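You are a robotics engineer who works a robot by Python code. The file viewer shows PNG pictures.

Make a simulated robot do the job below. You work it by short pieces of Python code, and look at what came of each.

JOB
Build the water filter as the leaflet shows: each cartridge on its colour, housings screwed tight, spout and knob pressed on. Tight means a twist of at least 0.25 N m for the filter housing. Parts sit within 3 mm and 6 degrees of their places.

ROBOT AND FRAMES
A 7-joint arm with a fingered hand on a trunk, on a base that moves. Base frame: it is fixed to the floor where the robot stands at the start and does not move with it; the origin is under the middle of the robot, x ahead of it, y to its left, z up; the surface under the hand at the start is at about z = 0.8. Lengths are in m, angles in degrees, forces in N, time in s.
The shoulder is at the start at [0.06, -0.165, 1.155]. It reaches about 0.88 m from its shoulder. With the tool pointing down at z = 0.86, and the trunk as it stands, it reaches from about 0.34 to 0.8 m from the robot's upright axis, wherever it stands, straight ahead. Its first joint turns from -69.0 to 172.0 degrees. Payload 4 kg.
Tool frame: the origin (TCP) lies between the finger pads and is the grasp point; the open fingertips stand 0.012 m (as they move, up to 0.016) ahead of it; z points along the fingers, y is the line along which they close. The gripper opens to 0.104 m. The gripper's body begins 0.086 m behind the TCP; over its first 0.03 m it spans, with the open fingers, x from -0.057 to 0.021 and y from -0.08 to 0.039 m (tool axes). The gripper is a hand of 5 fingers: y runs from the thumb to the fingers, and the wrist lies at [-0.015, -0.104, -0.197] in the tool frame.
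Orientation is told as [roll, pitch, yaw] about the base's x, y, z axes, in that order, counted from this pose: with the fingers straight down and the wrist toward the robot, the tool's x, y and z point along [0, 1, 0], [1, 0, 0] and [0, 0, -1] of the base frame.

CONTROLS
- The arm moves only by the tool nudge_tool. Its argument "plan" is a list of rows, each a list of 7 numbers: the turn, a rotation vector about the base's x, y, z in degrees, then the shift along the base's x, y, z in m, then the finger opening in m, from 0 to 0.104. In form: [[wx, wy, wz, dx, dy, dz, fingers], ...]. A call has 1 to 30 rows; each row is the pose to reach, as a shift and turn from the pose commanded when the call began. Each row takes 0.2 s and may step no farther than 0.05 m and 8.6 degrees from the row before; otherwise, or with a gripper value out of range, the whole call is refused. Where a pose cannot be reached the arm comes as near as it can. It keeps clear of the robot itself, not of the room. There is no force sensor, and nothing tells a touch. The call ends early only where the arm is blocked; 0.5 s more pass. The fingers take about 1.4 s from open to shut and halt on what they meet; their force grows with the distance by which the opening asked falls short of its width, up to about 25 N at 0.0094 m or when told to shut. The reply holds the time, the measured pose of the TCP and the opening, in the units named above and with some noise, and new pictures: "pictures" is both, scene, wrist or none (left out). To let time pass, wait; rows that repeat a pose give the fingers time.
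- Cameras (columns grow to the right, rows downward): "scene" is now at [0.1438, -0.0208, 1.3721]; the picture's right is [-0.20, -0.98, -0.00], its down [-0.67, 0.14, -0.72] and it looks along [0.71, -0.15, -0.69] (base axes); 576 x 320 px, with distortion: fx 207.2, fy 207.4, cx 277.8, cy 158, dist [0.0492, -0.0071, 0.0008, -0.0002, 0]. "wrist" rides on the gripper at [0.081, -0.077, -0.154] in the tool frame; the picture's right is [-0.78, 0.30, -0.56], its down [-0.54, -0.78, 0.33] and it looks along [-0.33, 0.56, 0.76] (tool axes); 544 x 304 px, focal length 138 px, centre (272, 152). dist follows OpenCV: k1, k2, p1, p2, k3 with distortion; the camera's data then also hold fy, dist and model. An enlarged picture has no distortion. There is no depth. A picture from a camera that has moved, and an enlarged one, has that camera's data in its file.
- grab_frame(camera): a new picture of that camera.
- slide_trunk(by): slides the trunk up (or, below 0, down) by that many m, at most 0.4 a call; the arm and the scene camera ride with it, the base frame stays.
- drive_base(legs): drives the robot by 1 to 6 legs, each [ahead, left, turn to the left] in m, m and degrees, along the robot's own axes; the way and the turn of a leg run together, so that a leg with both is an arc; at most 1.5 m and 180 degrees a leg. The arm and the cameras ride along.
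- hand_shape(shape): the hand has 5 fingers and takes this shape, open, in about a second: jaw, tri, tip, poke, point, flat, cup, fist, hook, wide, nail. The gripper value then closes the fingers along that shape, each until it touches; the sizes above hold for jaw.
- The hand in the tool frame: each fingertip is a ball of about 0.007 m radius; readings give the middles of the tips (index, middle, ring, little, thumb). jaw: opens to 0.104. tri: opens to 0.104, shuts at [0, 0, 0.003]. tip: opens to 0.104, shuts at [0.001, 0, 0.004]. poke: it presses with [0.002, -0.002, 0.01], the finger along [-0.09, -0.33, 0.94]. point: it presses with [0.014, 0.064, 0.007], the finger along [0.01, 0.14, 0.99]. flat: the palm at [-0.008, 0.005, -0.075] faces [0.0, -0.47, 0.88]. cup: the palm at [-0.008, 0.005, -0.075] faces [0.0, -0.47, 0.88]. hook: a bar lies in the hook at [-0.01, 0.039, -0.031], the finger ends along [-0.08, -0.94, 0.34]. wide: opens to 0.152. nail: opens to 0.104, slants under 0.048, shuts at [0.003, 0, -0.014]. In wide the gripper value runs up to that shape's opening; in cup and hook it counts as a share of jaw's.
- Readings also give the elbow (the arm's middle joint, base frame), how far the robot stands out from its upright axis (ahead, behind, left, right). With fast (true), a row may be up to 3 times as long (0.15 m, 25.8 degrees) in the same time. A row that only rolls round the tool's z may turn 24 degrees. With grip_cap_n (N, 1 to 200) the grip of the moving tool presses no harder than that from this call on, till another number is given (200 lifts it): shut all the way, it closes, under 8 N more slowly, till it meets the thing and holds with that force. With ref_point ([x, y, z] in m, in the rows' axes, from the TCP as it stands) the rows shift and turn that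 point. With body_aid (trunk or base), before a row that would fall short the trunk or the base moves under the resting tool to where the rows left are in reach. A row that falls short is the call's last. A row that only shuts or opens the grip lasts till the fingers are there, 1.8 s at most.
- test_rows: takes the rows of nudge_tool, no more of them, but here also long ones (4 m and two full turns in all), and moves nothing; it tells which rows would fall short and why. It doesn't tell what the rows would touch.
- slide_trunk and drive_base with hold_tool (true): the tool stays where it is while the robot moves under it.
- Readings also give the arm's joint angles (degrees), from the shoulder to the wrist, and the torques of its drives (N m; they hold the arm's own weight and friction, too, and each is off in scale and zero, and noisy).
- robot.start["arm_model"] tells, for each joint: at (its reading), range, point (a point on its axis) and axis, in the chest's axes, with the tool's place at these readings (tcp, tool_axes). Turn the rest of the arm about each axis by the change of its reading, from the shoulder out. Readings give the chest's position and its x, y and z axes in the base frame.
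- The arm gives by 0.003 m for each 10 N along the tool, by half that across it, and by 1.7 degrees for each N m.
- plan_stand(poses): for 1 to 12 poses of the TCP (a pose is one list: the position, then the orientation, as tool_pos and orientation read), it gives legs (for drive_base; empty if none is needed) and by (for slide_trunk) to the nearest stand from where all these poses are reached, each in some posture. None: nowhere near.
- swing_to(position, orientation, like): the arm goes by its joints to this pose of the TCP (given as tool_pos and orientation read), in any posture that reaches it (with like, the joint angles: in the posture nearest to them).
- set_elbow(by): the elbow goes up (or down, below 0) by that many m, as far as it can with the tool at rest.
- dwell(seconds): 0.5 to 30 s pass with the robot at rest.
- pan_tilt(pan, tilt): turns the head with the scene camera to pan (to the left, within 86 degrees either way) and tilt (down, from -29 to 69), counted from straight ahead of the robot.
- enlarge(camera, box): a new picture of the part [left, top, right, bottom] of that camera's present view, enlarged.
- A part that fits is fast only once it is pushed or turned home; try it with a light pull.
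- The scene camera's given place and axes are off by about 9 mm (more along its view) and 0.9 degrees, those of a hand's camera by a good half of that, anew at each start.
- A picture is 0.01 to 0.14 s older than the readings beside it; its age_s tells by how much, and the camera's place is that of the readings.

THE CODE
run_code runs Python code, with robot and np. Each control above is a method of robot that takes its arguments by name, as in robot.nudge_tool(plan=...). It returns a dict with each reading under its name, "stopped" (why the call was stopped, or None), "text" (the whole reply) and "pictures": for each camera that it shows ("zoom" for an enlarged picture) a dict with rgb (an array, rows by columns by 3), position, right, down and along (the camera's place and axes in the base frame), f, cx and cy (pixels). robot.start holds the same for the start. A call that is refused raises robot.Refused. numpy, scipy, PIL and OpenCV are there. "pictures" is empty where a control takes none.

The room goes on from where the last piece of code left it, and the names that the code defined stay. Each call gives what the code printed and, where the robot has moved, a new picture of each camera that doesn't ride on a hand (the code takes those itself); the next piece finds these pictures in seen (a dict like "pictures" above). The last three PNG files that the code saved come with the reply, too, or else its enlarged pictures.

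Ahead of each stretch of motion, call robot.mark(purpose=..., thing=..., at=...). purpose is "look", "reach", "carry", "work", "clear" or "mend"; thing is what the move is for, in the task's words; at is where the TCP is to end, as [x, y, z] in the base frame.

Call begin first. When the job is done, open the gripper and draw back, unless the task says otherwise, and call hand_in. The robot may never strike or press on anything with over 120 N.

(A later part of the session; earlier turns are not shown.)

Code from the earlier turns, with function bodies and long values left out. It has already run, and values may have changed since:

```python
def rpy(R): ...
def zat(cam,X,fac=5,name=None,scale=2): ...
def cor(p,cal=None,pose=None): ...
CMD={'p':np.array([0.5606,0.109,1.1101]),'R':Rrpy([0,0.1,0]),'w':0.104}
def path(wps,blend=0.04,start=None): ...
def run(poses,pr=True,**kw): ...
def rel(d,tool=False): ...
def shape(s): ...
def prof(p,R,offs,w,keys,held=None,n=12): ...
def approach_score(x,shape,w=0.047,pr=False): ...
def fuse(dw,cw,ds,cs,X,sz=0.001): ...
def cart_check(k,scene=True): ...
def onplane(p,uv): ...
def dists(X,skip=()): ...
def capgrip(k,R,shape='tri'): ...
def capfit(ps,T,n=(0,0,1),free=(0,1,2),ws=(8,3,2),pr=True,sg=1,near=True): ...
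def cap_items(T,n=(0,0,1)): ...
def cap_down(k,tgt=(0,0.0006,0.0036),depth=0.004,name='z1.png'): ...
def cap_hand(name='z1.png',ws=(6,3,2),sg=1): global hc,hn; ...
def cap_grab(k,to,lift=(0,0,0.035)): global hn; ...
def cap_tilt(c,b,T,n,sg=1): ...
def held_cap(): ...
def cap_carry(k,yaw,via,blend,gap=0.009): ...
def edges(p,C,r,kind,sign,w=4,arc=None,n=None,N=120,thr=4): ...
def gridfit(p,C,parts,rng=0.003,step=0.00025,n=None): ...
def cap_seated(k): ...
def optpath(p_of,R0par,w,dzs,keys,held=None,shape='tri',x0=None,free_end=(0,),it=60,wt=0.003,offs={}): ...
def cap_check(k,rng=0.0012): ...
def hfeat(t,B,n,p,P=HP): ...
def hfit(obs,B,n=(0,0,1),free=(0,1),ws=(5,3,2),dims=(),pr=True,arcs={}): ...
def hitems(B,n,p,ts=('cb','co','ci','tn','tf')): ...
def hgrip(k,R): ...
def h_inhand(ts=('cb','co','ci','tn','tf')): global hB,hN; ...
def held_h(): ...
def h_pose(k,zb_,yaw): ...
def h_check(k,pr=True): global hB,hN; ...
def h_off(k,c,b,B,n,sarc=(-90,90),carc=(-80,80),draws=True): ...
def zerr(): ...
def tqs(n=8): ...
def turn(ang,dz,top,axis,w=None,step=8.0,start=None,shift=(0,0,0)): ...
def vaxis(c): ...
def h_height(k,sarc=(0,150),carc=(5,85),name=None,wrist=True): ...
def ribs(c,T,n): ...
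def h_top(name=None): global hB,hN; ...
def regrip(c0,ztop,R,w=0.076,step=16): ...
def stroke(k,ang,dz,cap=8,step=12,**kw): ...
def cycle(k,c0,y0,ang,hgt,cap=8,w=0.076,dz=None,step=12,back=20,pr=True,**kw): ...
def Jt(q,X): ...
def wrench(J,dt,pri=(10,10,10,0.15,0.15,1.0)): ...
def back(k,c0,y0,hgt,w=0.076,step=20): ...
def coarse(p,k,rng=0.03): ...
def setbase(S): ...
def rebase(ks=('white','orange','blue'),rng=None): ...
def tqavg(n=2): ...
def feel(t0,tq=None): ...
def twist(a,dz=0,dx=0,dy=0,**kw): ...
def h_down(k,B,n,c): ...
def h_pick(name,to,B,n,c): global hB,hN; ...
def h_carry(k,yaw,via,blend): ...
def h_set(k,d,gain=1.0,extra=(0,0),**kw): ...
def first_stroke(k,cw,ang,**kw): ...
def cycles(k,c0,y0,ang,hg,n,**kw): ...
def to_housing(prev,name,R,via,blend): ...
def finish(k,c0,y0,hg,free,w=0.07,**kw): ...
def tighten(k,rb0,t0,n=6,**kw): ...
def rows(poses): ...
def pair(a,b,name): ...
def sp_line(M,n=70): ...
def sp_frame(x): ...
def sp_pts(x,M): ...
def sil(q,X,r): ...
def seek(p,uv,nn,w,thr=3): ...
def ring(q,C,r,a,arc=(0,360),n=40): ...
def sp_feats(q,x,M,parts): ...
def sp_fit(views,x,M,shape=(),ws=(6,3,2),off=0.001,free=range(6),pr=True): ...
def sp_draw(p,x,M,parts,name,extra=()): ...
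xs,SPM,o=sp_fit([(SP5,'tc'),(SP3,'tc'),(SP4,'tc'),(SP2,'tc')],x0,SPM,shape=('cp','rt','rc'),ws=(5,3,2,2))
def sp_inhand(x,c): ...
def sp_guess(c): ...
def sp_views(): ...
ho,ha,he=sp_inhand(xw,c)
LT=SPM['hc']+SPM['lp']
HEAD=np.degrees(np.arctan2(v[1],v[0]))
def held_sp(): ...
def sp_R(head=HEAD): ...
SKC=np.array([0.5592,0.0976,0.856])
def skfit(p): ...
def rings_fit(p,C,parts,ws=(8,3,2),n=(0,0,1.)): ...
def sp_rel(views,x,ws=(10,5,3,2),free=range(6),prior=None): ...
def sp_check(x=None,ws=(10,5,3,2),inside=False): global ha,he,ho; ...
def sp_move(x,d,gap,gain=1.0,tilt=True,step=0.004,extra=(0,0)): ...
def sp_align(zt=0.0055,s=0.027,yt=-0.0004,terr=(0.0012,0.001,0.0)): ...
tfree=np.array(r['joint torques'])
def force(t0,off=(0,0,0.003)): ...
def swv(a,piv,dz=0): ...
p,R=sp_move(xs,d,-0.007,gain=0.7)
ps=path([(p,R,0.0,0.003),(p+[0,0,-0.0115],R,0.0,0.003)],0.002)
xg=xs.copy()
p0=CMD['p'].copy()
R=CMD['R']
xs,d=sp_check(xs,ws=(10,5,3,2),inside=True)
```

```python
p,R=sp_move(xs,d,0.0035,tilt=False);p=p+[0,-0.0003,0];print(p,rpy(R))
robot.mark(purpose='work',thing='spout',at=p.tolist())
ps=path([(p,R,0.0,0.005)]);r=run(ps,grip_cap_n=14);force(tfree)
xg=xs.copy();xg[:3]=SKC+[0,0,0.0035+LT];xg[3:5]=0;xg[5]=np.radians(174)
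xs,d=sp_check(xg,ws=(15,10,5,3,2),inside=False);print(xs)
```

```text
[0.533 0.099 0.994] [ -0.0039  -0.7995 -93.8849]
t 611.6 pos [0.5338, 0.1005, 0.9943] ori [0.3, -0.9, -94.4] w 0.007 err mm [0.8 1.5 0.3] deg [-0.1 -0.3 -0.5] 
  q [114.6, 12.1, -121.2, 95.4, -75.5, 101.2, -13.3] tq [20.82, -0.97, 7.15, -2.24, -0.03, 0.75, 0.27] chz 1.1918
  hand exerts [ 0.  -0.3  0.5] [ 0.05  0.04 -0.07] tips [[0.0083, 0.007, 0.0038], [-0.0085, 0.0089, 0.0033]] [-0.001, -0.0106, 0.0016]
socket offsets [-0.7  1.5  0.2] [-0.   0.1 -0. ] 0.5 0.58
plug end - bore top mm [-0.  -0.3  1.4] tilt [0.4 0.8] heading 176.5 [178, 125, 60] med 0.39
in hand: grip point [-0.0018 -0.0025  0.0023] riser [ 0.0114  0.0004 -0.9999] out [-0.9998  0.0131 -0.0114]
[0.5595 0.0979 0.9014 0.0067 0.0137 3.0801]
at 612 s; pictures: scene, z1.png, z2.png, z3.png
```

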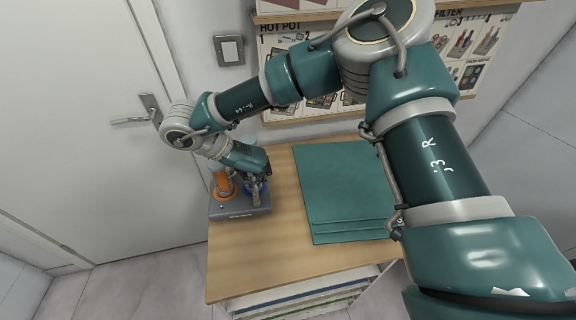

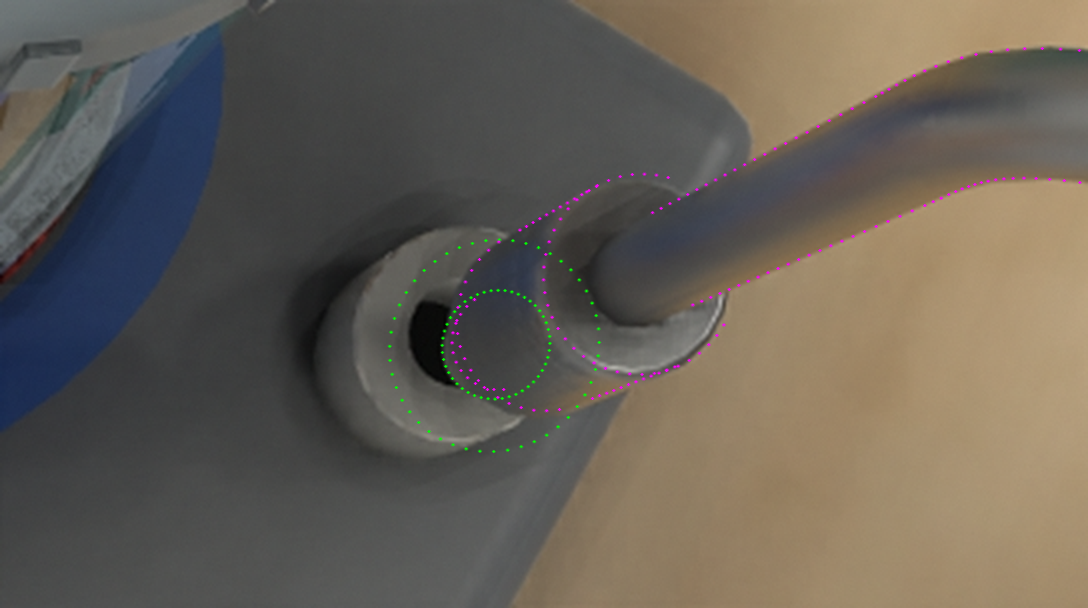

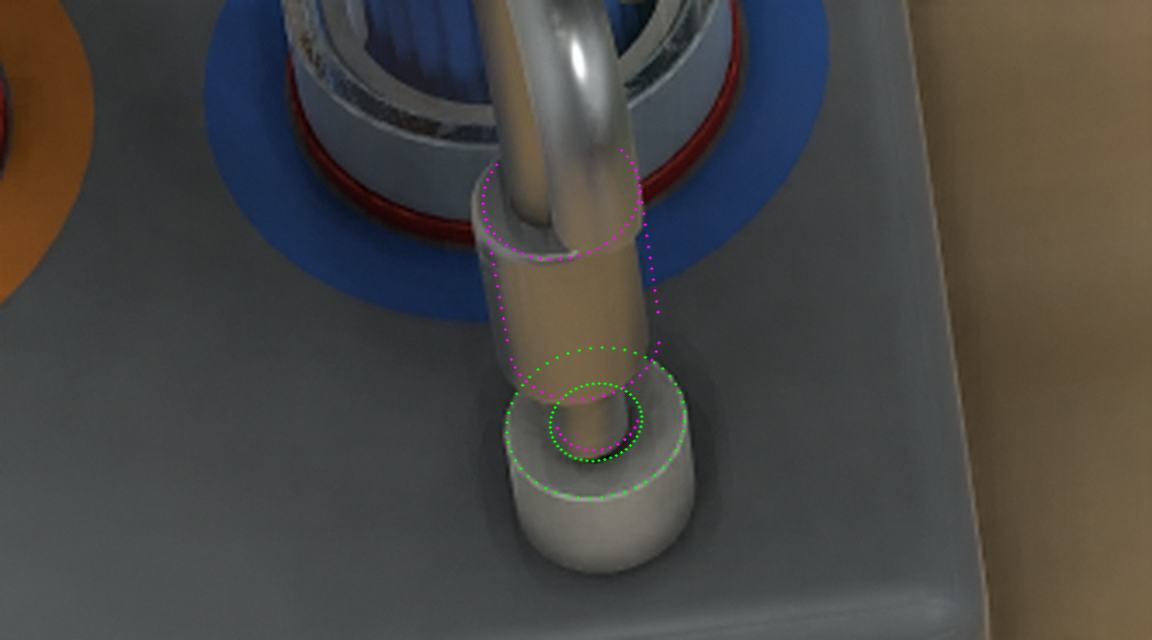

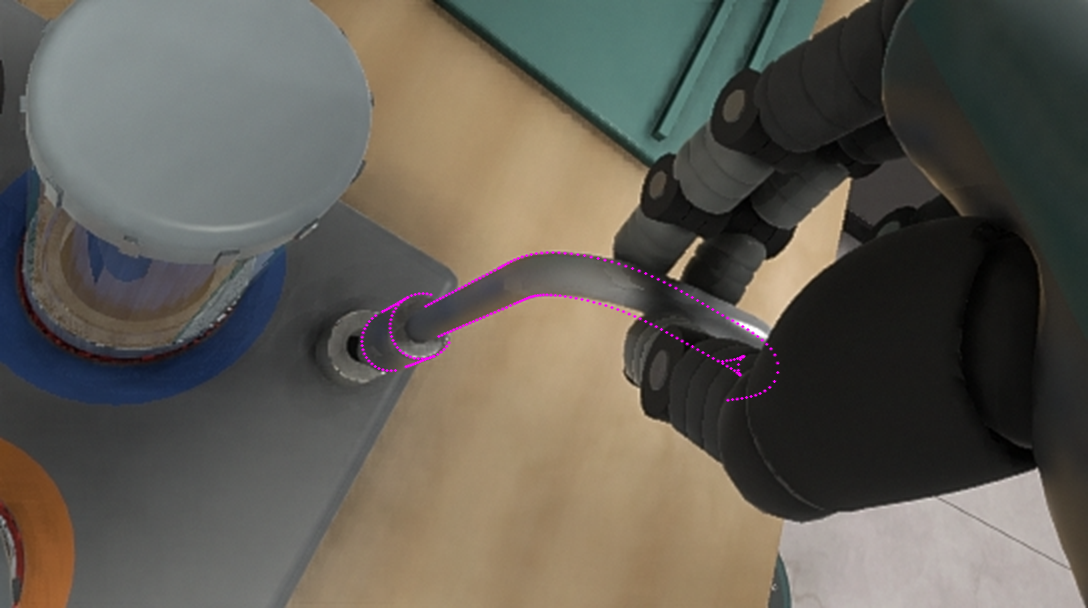

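```python
_spf=sp_feats
def sp_feats(q,x,M,parts):
    out=[]
    base=parts.replace('n','').replace('r','')
    if base: out.append(_spf(q,x,M,base))
    P=sp_pts(x,M)
    if 'n' in parts: out.append(sil(q,P[-22:-3],M['rt']))
    return np.vstack([o[0] for o in out]),np.vstack([o[1] for o in out])
def sp_check(x,ws=(10,5,3,2),inside=False,ow0=(0.0018,0.0015,-0.0003)):
    global ho,ha,he
    c,b=sp_views();c2=zat('wrist',SKC+[0,0,0.015],10);b2=zat('scene',SKC+[-0.005,0,0.03],12)
    parts=[(0,0.0107,(-100,100)),(-0.0159,0.0107,(-70,70))]+([] if inside else [(0,0.0055,(-70,70))])
    best=None
    for dx,dy in [(0,0),(0.001,0),(-0.001,0),(0,0.001),(0,-0.001),(0.002,0)]:
        o0=np.array(ow0)+[dx,dy,0];ow,m1=rings_fit(c2,SKC+o0,parts,ws=(8,4,2));ow=ow+o0
        E,ok=seek(c2,*ring(cor(c2),SKC+ow,0.0107,np.array([0,0,1.]),(-100,100),60),2)
        sc_=m1/max(ok.mean(),0.05)
        if best is None or sc_<best[0]: best=(sc_,ow,m1,ok.mean())
    _,ow,m1,fr=best
    ob,m2=rings_fit(b2,SKC,parts,ws=(5,3,2));print('socket offsets',(ow*1e3).round(1),(ob*1e3).round(1),m1,fr,m2)
    pp='' if inside else 'p'
    x,d=sp_rel([(c,'tc',ow,0.5),(c2,'tcb',ow,1),(b2,'cbn'+pp,ob,1)],x,ws)
    ho,ha,he=sp_inhand(x+np.r_[ow,0,0,0],c)
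    sp_draw(c2,x+np.r_[ow,0,0,0],SPM,'tcbp','z1.png',[(SKC+ow,0.0107),(SKC+ow,0.0055)]);sp_draw(b2,x+np.r_[ob,0,0,0],SPM,'cbpn','z2.png',[(SKC+ob,0.0107),(SKC+ob,0.0055)]);sp_draw(c,x+np.r_[ow,0,0,0],SPM,'tcb','z3.png');return x,d
xg=xs.copy();xg[:3]=SKC+[-0.001,0.001,0.003+LT];xg[3:5]=[0,0.01];xg[5]=np.radians(179)
xs,d=sp_check(xg,ws=(12,8,5,3,2));print(xs)
```

```text
socket offsets [ 2.9  1.5 -0.3] [-0.1  0.  -0.1] 0.66 1.0 0.49
plug end - bore top mm [-2.6  1.2  4.4] tilt [0.6 0.8] heading 181.5 [196, 138, 104] med 0.33
in hand: grip point [-0.0002 -0.0019 -0.0003] riser [ 0.0159 -0.0002 -0.9999] out [-0.9947  0.1013 -0.0159]
[0.5571 0.0995 0.9044 0.0112 0.014  3.1684]
at 612 s; pictures: z1.png, z2.png, z3.png
```

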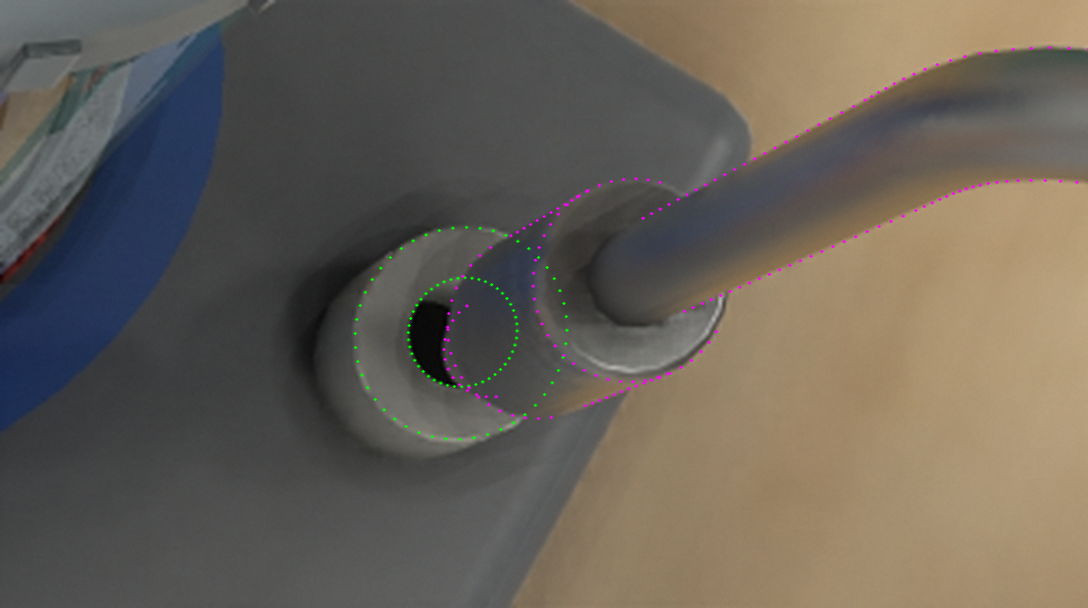

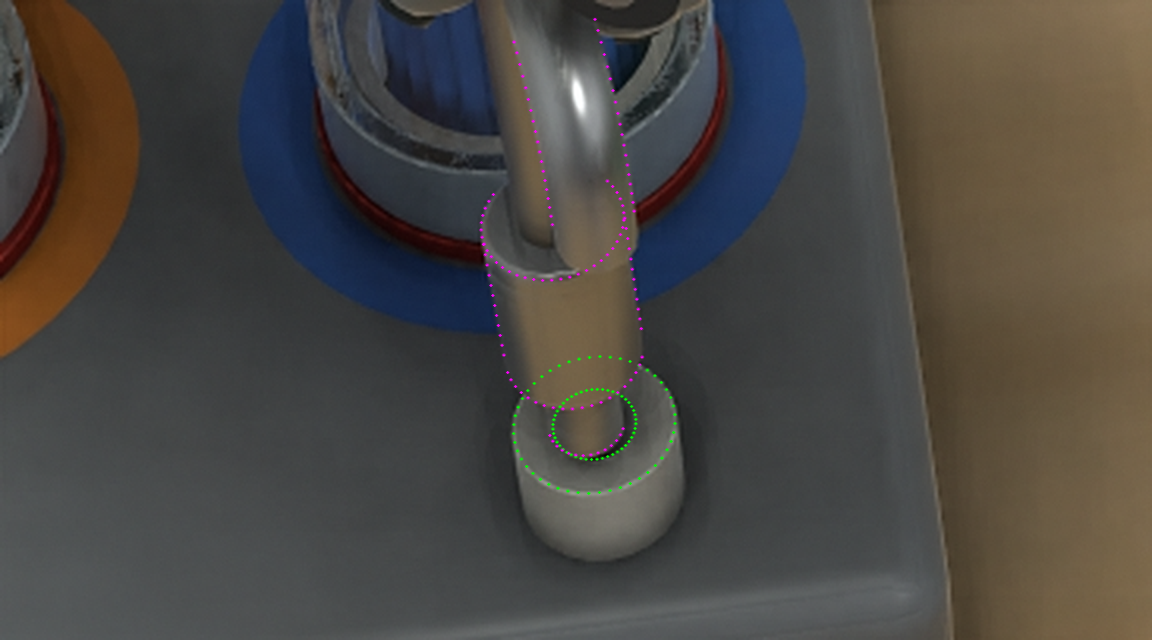

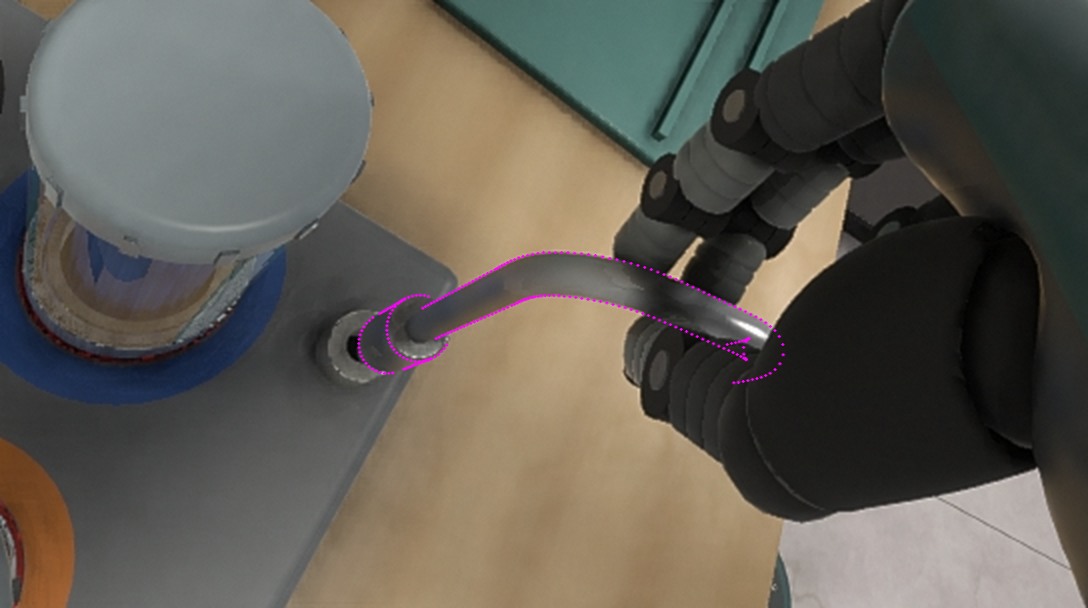

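```python
p,R=sp_move(xs,d,0.0018,extra=(-0.0006,0));print(p,rpy(R))
robot.mark(purpose='carry',thing='spout',at=p.tolist())
ps=path([(p,R,0.0,0.004)]);r=run(ps);force(tfree)
xg=xs.copy();xg[:3]=SKC+[0,0,0.0018+LT];xg[3:5]=0;xg[5]=np.radians(173)
xs,d=sp_check(xg,ws=(12,8,5,3,2));print(xs)
```

```text
[0.5333 0.0998 0.9911] [   0.5843    0.0462 -102.6803]
t 612.7 pos [0.5338, 0.0997, 0.9918] ori [0.7, 0.0, -102.9] w 0.0071 err mm [ 0.5 -0.1  0.7] deg [-0.1 -0.1 -0.2] 
  q [113.4, 12.1, -121.0, 92.4, -71.8, 101.9, -7.4] tq [20.74, -0.98, 7.16, -2.35, -0.04, 0.64, 0.19] chz 1.1927
  hand exerts [ 0.3 -0.1  0.2] [ 0.07  0.07 -0.  ] tips [[0.0076, 0.007, 0.0029], [-0.0085, 0.0089, 0.0033]] [-0.0009, -0.0119, 0.0025]
socket offsets [ 2.2  1.7 -0.4] [-0.1  0.2 -0.1] 0.58 1.0 0.43
plug end - bore top mm [-0.8 -2.8  1.7] tilt [0.2 0.8] heading 171.3 [191, 141, 103] med 0.34
in hand: grip point [-0.0001 -0.0021 -0.0005] riser [ 0.0123 -0.0162 -0.9998] out [-0.9972  0.0729 -0.0134]
[0.5585 0.0954 0.9017 0.0027 0.0133 2.9903]
at 613 s; pictures: scene, z1.png, z2.png, z3.png
```

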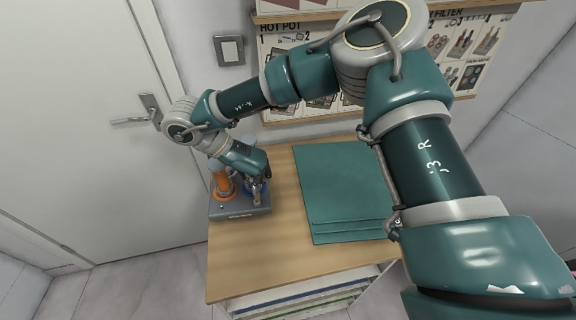

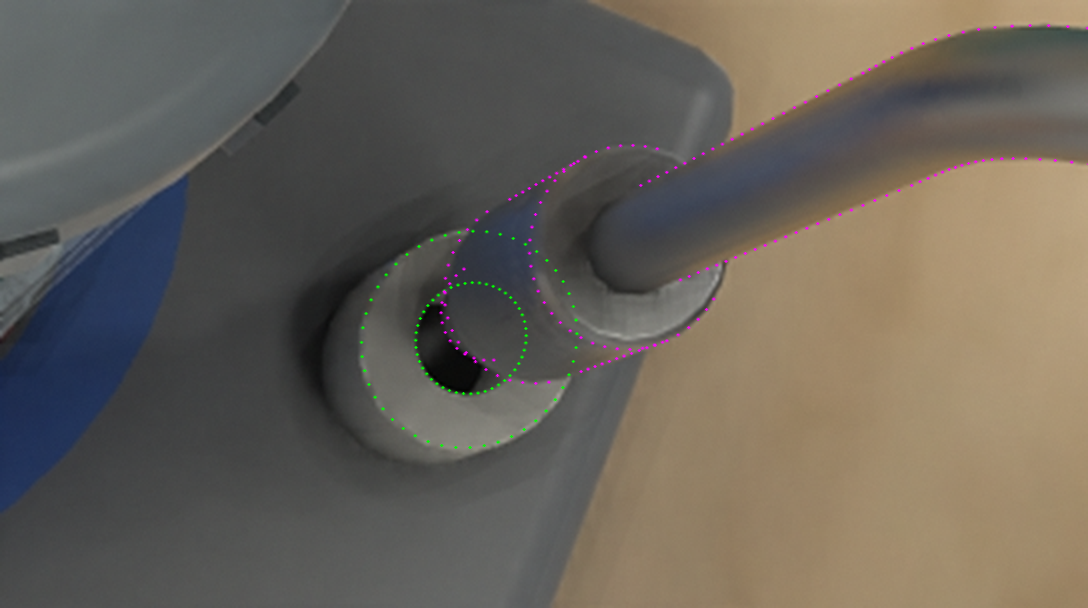

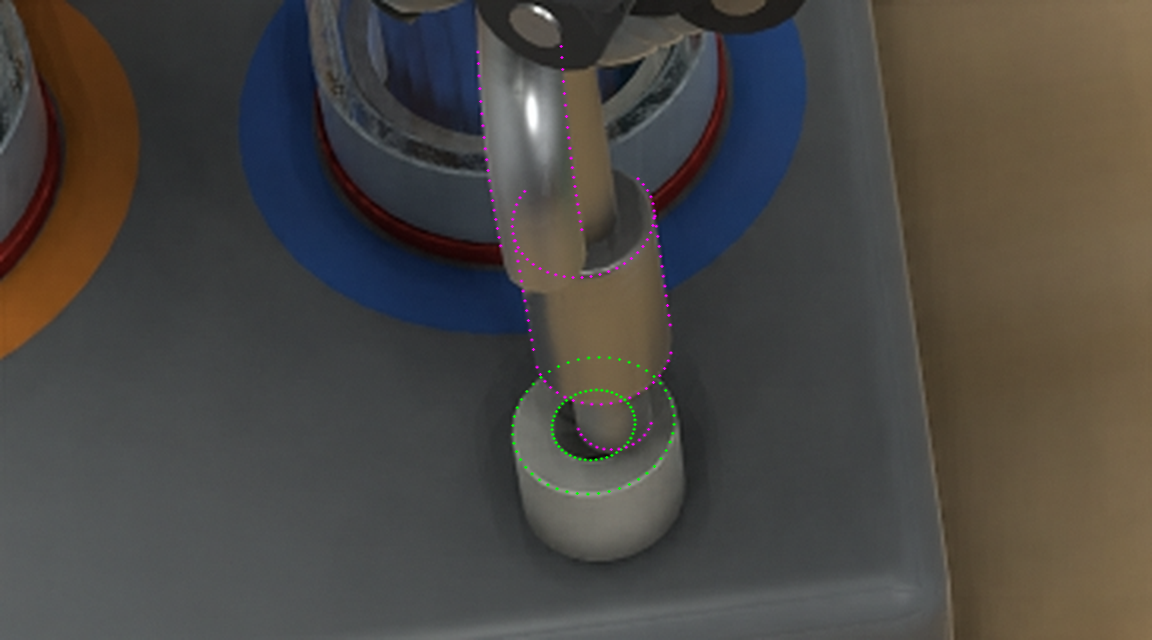

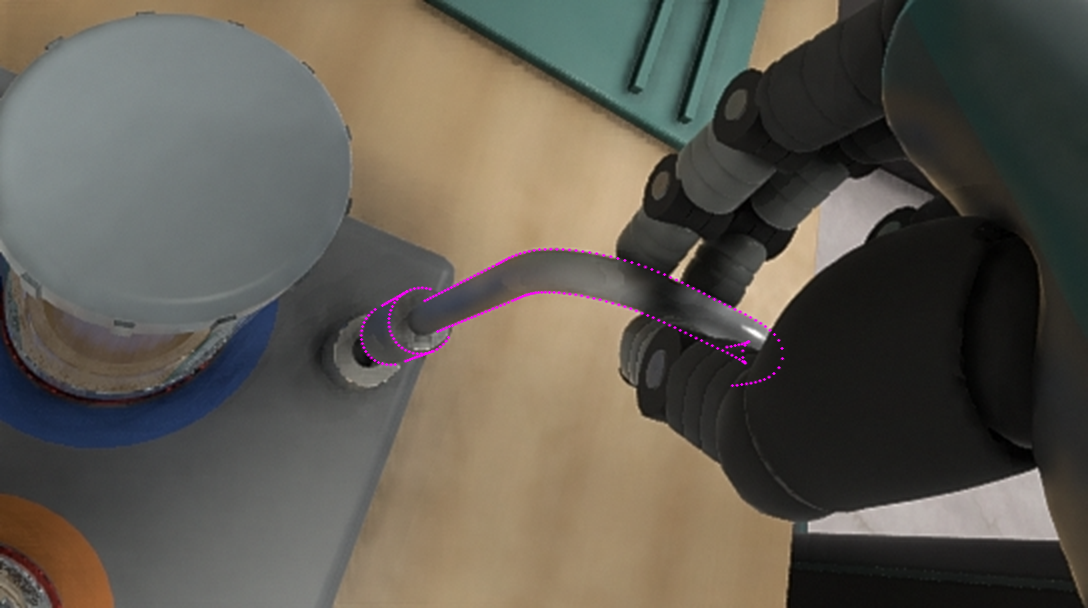

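```python
p=rel([0.0003,0.0023,-0.0006]);R=CMD['R']
robot.mark(purpose='carry',thing='spout',at=p.tolist())
r=run([(rel([0.0002,0.0013,0]),R,0.0),(p,R,0.0)]);force(tfree)
xg=xs.copy();xg[:3]+=[0.0005,0.0025,-0.0006]
xs,d=sp_check(xg,ws=(10,6,4,3,2));print(xs)
```

```text
t 613.3 pos [0.5354, 0.1034, 0.9916] ori [0.6, 0.0, -102.9] w 0.0069 err mm [1.8 1.3 1.1] deg [-0.  -0.  -0.2] 
  q [113.2, 11.6, -120.9, 92.0, -71.7, 101.9, -7.5] tq [19.73, -1.09, 7.52, -2.87, 0.04, 0.74, 0.24] chz 1.1927
  hand exerts [ 0.1 -0.   0.3] [ 0.04  0.11 -0.1 ] tips [[0.0076, 0.007, 0.0029], [-0.0085, 0.0089, 0.0033]] [0.0003, -0.0118, 0.0028]
socket offsets [ 3.6  1.7 -0.3] [-0.1  0.2 -0.1] 0.43 1.0 0.46
plug end - bore top mm [-1.5 -3.2  1.2] tilt [0.6 1.8] heading 170.2 [175, 142, 100] med 0.28
in hand: grip point [ 0.0002 -0.0022 -0.0004] riser [ 0.0171 -0.0371 -0.9992] out [-0.9984  0.0537 -0.0191]
[0.5581 0.0958 0.9012 0.0103 0.0315 2.9702]
at 613 s; pictures: scene, z1.png, z2.png, z3.png
```

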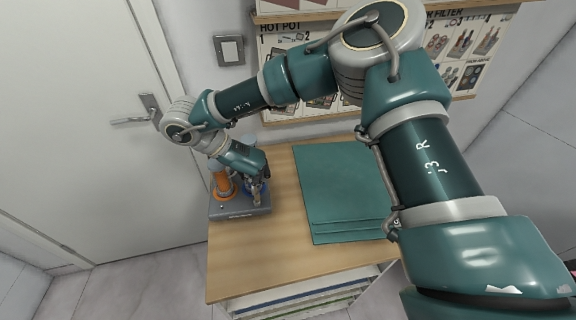

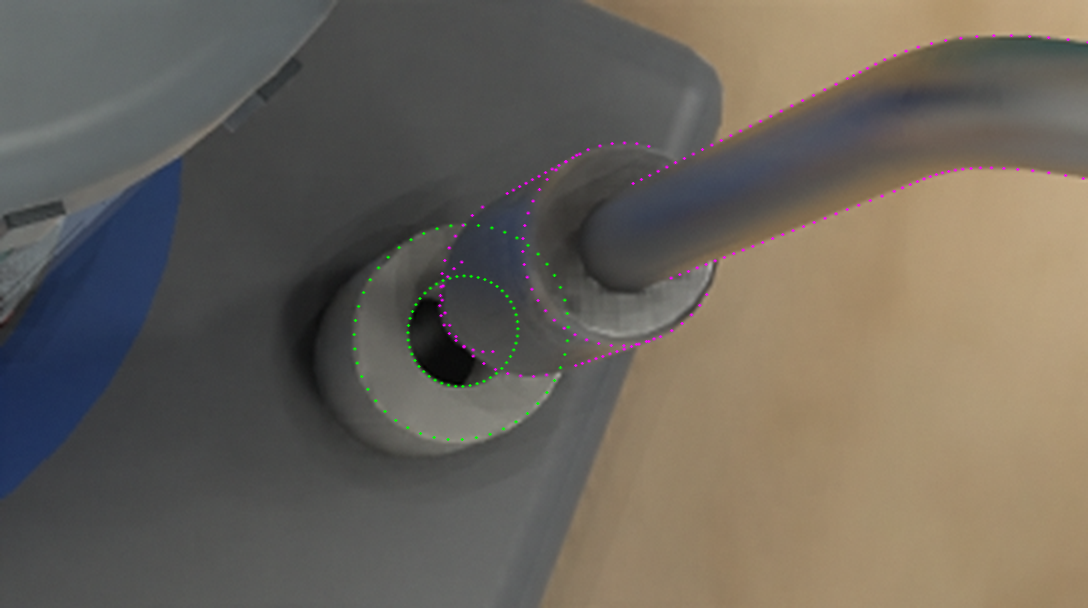

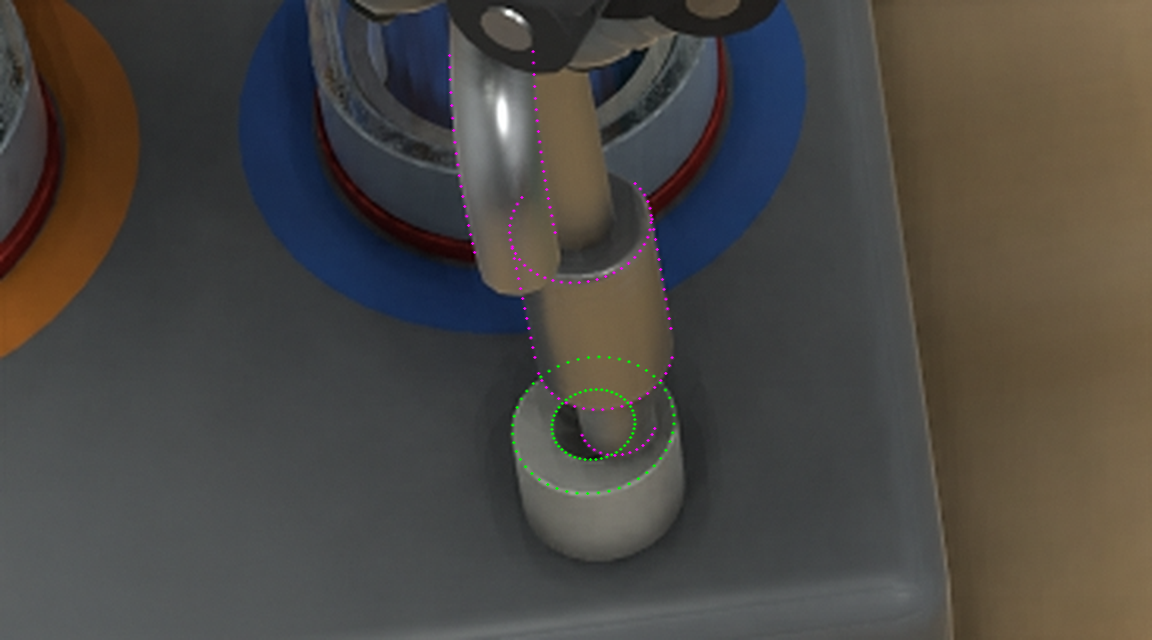

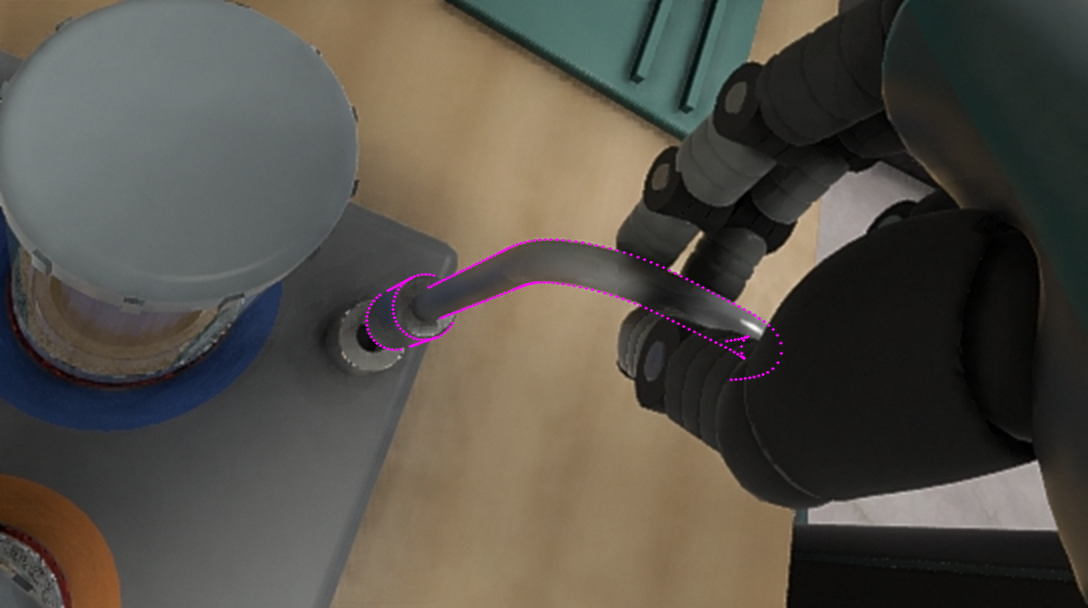

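```python
R=CMD['R'];p=rel([0.0012,0.0015,0.002])
robot.mark(purpose='carry',thing='spout',at=p.tolist())
r=run([(rel([0.0002,0.0002,0.002]),R,0.0),(p,R,0.0)]);force(tfree)
xg=xs.copy();xg[:3]+=[0.0012,0.002,0.002]
xs,d=sp_check(xg,ws=(12,8,5,3,2),ow0=(0.0025,0.0017,-0.0003));print(xs)
```

```text
t 614.2 pos [0.5363, 0.105, 0.9938] ori [0.6, 0.0, -102.9] w 0.0069 err mm [1.5 1.4 1.3] deg [-0.  -0.  -0.2] 
  q [113.3, 11.4, -120.7, 91.6, -71.6, 102.2, -7.7] tq [21.11, -1.61, 7.47, -2.46, 0.0, 0.77, 0.15] chz 1.1927
  hand exerts [-0.1  0.2  1.5] [0.04 0.07 0.04] tips [[0.0076, 0.007, 0.0029], [-0.0085, 0.0089, 0.0033]] [0.0003, -0.0118, 0.0028]
socket offsets [ 1.8  3.1 -0.2] [-0.1  0.2 -0.1] 0.59 1.0 0.39
plug end - bore top mm [-0.8 -2.   2.7] tilt [0.9 1.9] heading 170.2 [172, 143, 103] med 0.29
in hand: grip point [ 0.0001 -0.002   0.    ] riser [ 0.0175 -0.0389 -0.9991] out [-0.9983  0.0541 -0.0196]
[0.5591 0.097  0.9027 0.0157 0.0331 2.9712]
at 614 s; pictures: scene, z1.png, z2.png, z3.png
```

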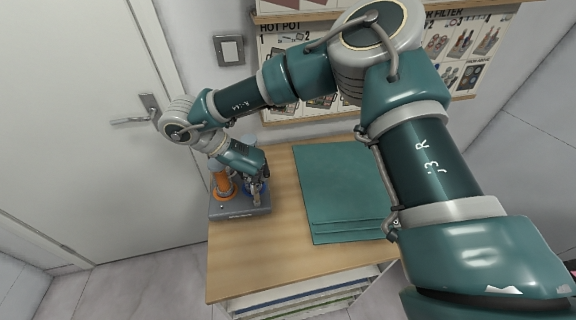

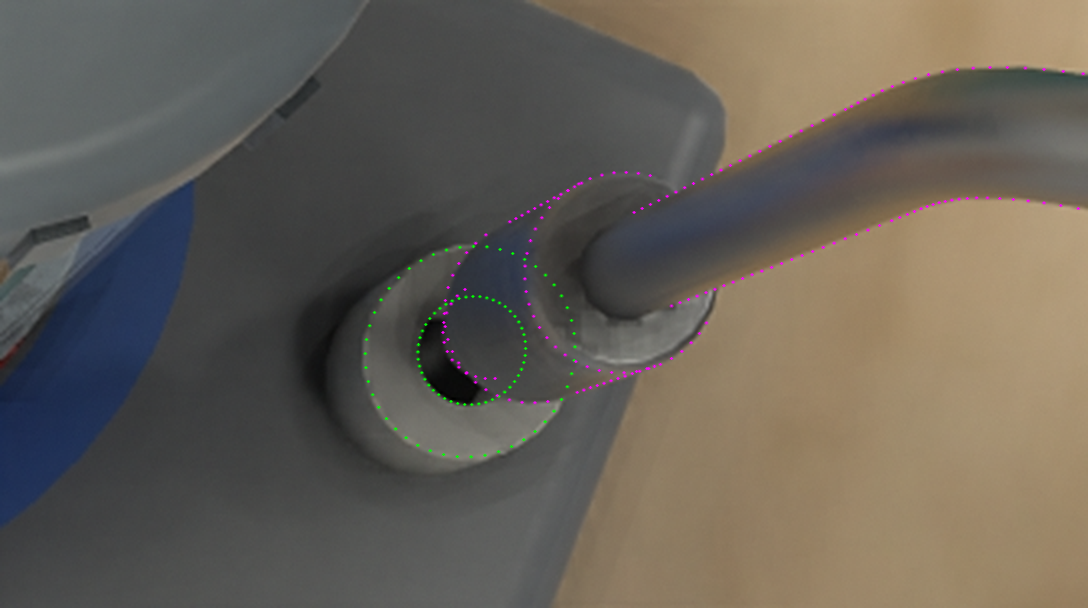

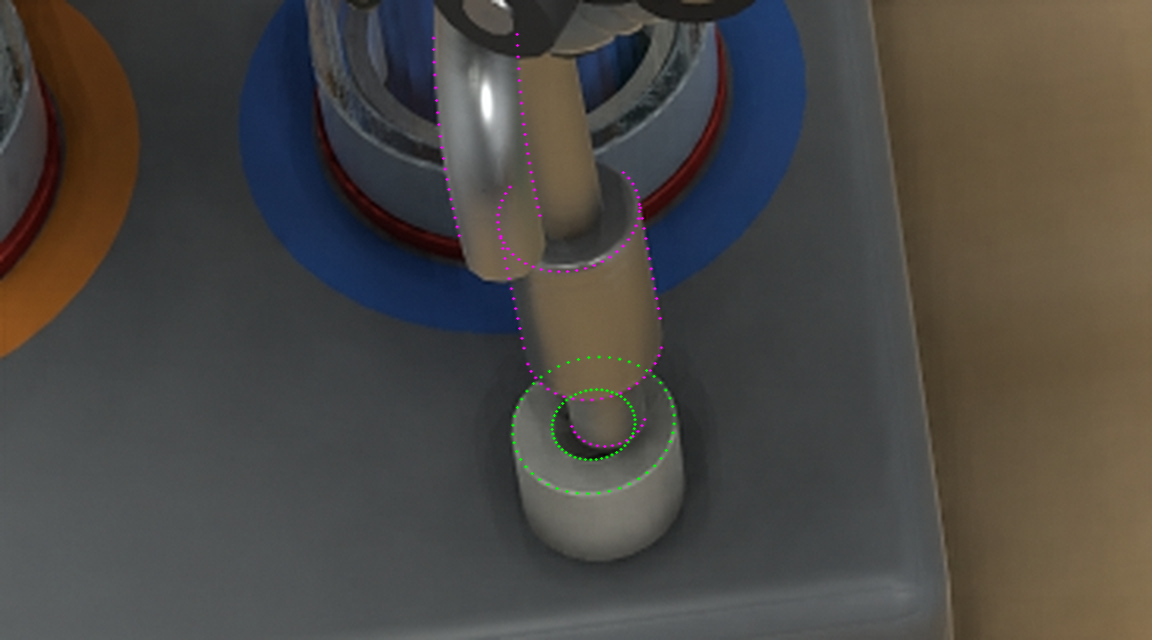

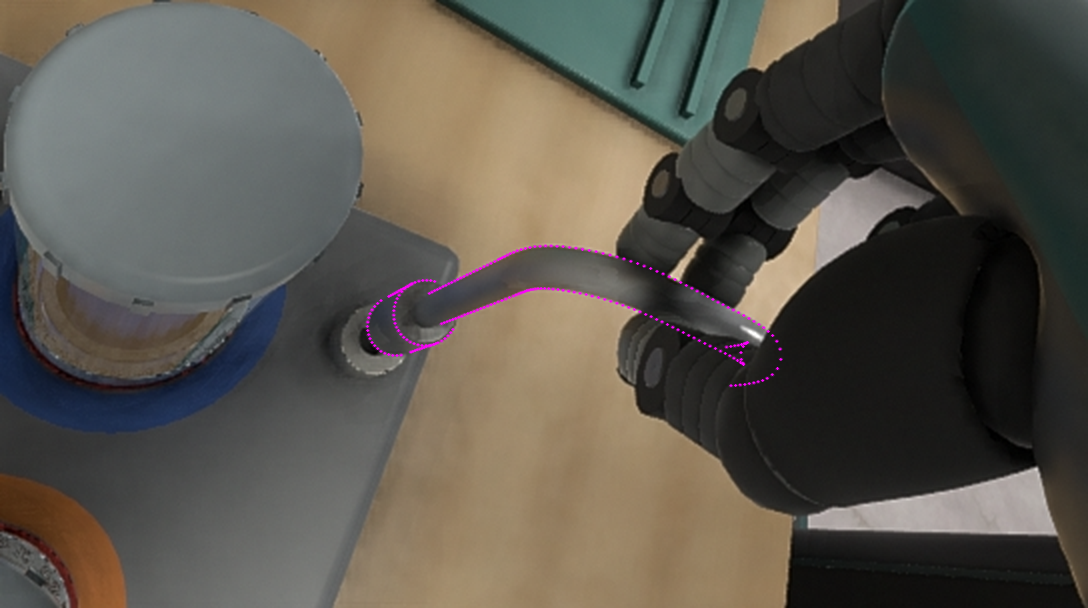

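```python
R=CMD['R'];p=rel([0.0006,0.0021,-0.0008])
robot.mark(purpose='carry',thing='spout',at=p.tolist())
r=run([(rel([0.0006,0.0021,0.0]),R,0.0),(p,R,0.0)]);force(tfree)
xg=xs.copy();xg[:3]+=[0.0006,0.002,-0.0008]
xs,d=sp_check(xg,ws=(12,8,5,3,2),ow0=(0.0022,0.002,-0.0003));print(xs)
```

```text
t 614.8 pos [0.5361, 0.1073, 0.9912] ori [0.6, 0.0, -102.9] w 0.0069 err mm [ 0.7  1.6 -0.5] deg [-0.  -0.  -0.2] 
  q [113.1, 11.0, -120.7, 91.3, -71.6, 102.1, -7.5] tq [20.41, -0.49, 7.04, -2.05, -0.12, 0.67, 0.29] chz 1.1927
  hand exerts [ 0.4 -0.6 -0.3] [ 0.07  0.02 -0.07] tips [[0.0076, 0.007, 0.0029], [-0.0085, 0.0089, 0.0033]] [0.0003, -0.0118, 0.0028]
socket offsets [1.2 1.5 0.3] [-0.1  0.  -0.1] 0.67 1.0 0.75
plug end - bore top mm [-1.   0.8  1.5] tilt [1.1 2. ] heading 170.5 [175, 147, 101] med 0.32
in hand: grip point [ 0.0003 -0.0023 -0.0009] riser [ 0.021 -0.039 -0.999] out [-0.998   0.0582 -0.0233]
[0.559  0.0999 0.9014 0.0186 0.0343 2.9767]
at 615 s; pictures: scene, z1.png, z2.png, z3.png
```

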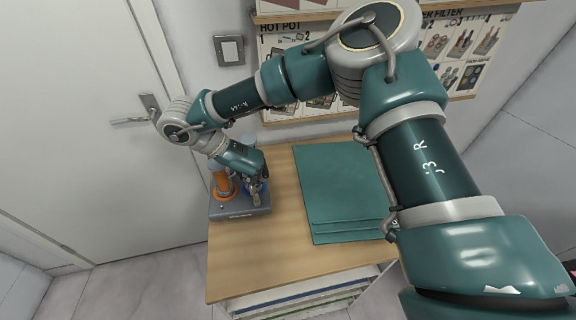

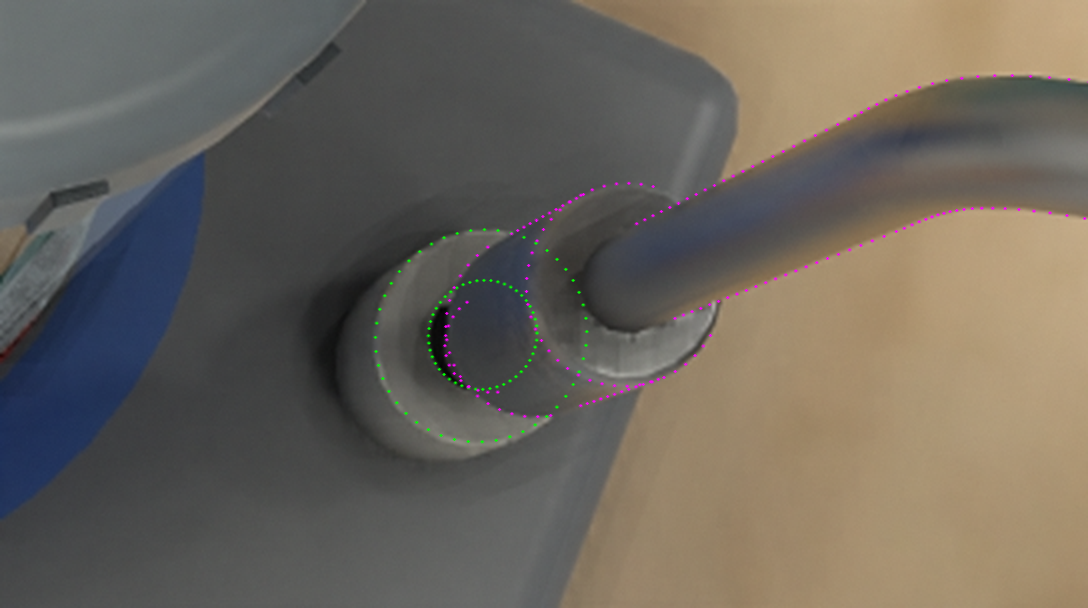

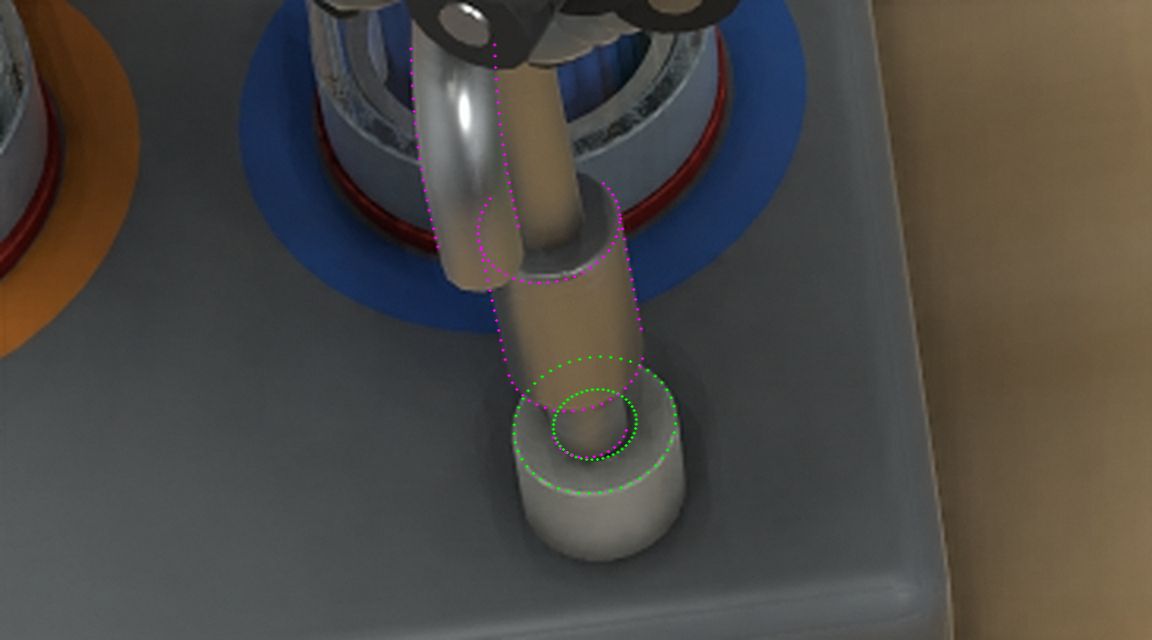

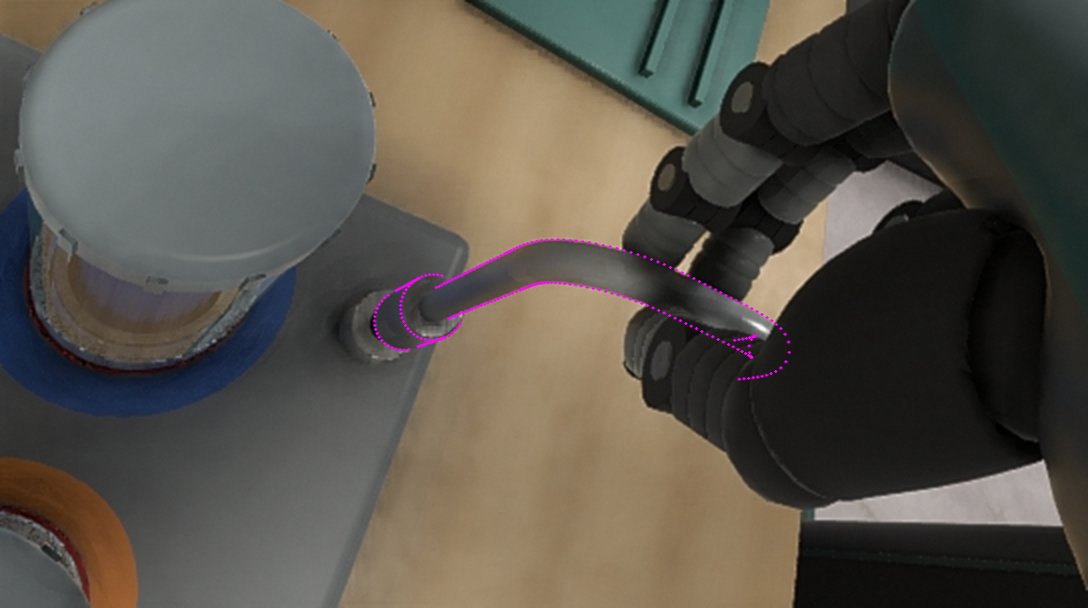

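```python
R=CMD['R'];p=rel([0.0011,-0.0008,-0.002])
robot.mark(purpose='carry',thing='spout',at=p.tolist())
r=run([(rel([0.0011,-0.0008,0.0008]),R,0.0),(rel([0.0011,-0.0008,-0.0004]),R,0.0),(p,R,0.0)]);force(tfree)
xg=xs.copy();xg[:3]+=[0.001,-0.0008,-0.002]
xs,d=sp_check(xg,ws=(12,8,5,3,2),inside=True,ow0=(0.0022,0.002,-0.0003));print(xs)
```

```text
t 615.7 pos [0.5393, 0.1062, 0.9914] ori [0.6, 0.0, -102.9] w 0.0069 err mm [2.8 1.3 1.7] deg [-0.  -0.  -0.2] 
  q [112.9, 11.1, -120.8, 91.0, -71.8, 102.1, -7.8] tq [20.21, -1.22, 6.48, -3.0, -0.04, 0.57, 0.3] chz 1.1928
  hand exerts [ 0.9 -0.5 -1.3] [ 0.06  0.11 -0.16] tips [[0.0083, 0.0074, 0.004], [-0.0085, 0.0089, 0.0033]] [0.0005, -0.0101, 0.0023]
socket offsets [ 0.9  3.2 -0.2] [-0.1  0.1 -0.1] 0.5 1.0 0.75
plug end - bore top mm [ 0.7 -0.3  1. ] tilt [1.1 1.7] heading 169.9 [176, 137, 89] med 0.37
in hand: grip point [ 0.0005 -0.0024 -0.0013] riser [ 0.0235 -0.0365 -0.9991] out [-0.9986  0.0462 -0.0252]
[0.5607 0.0986 0.901  0.0197 0.0293 2.9655]
at 616 s; pictures: scene, z1.png, z2.png, z3.png
```

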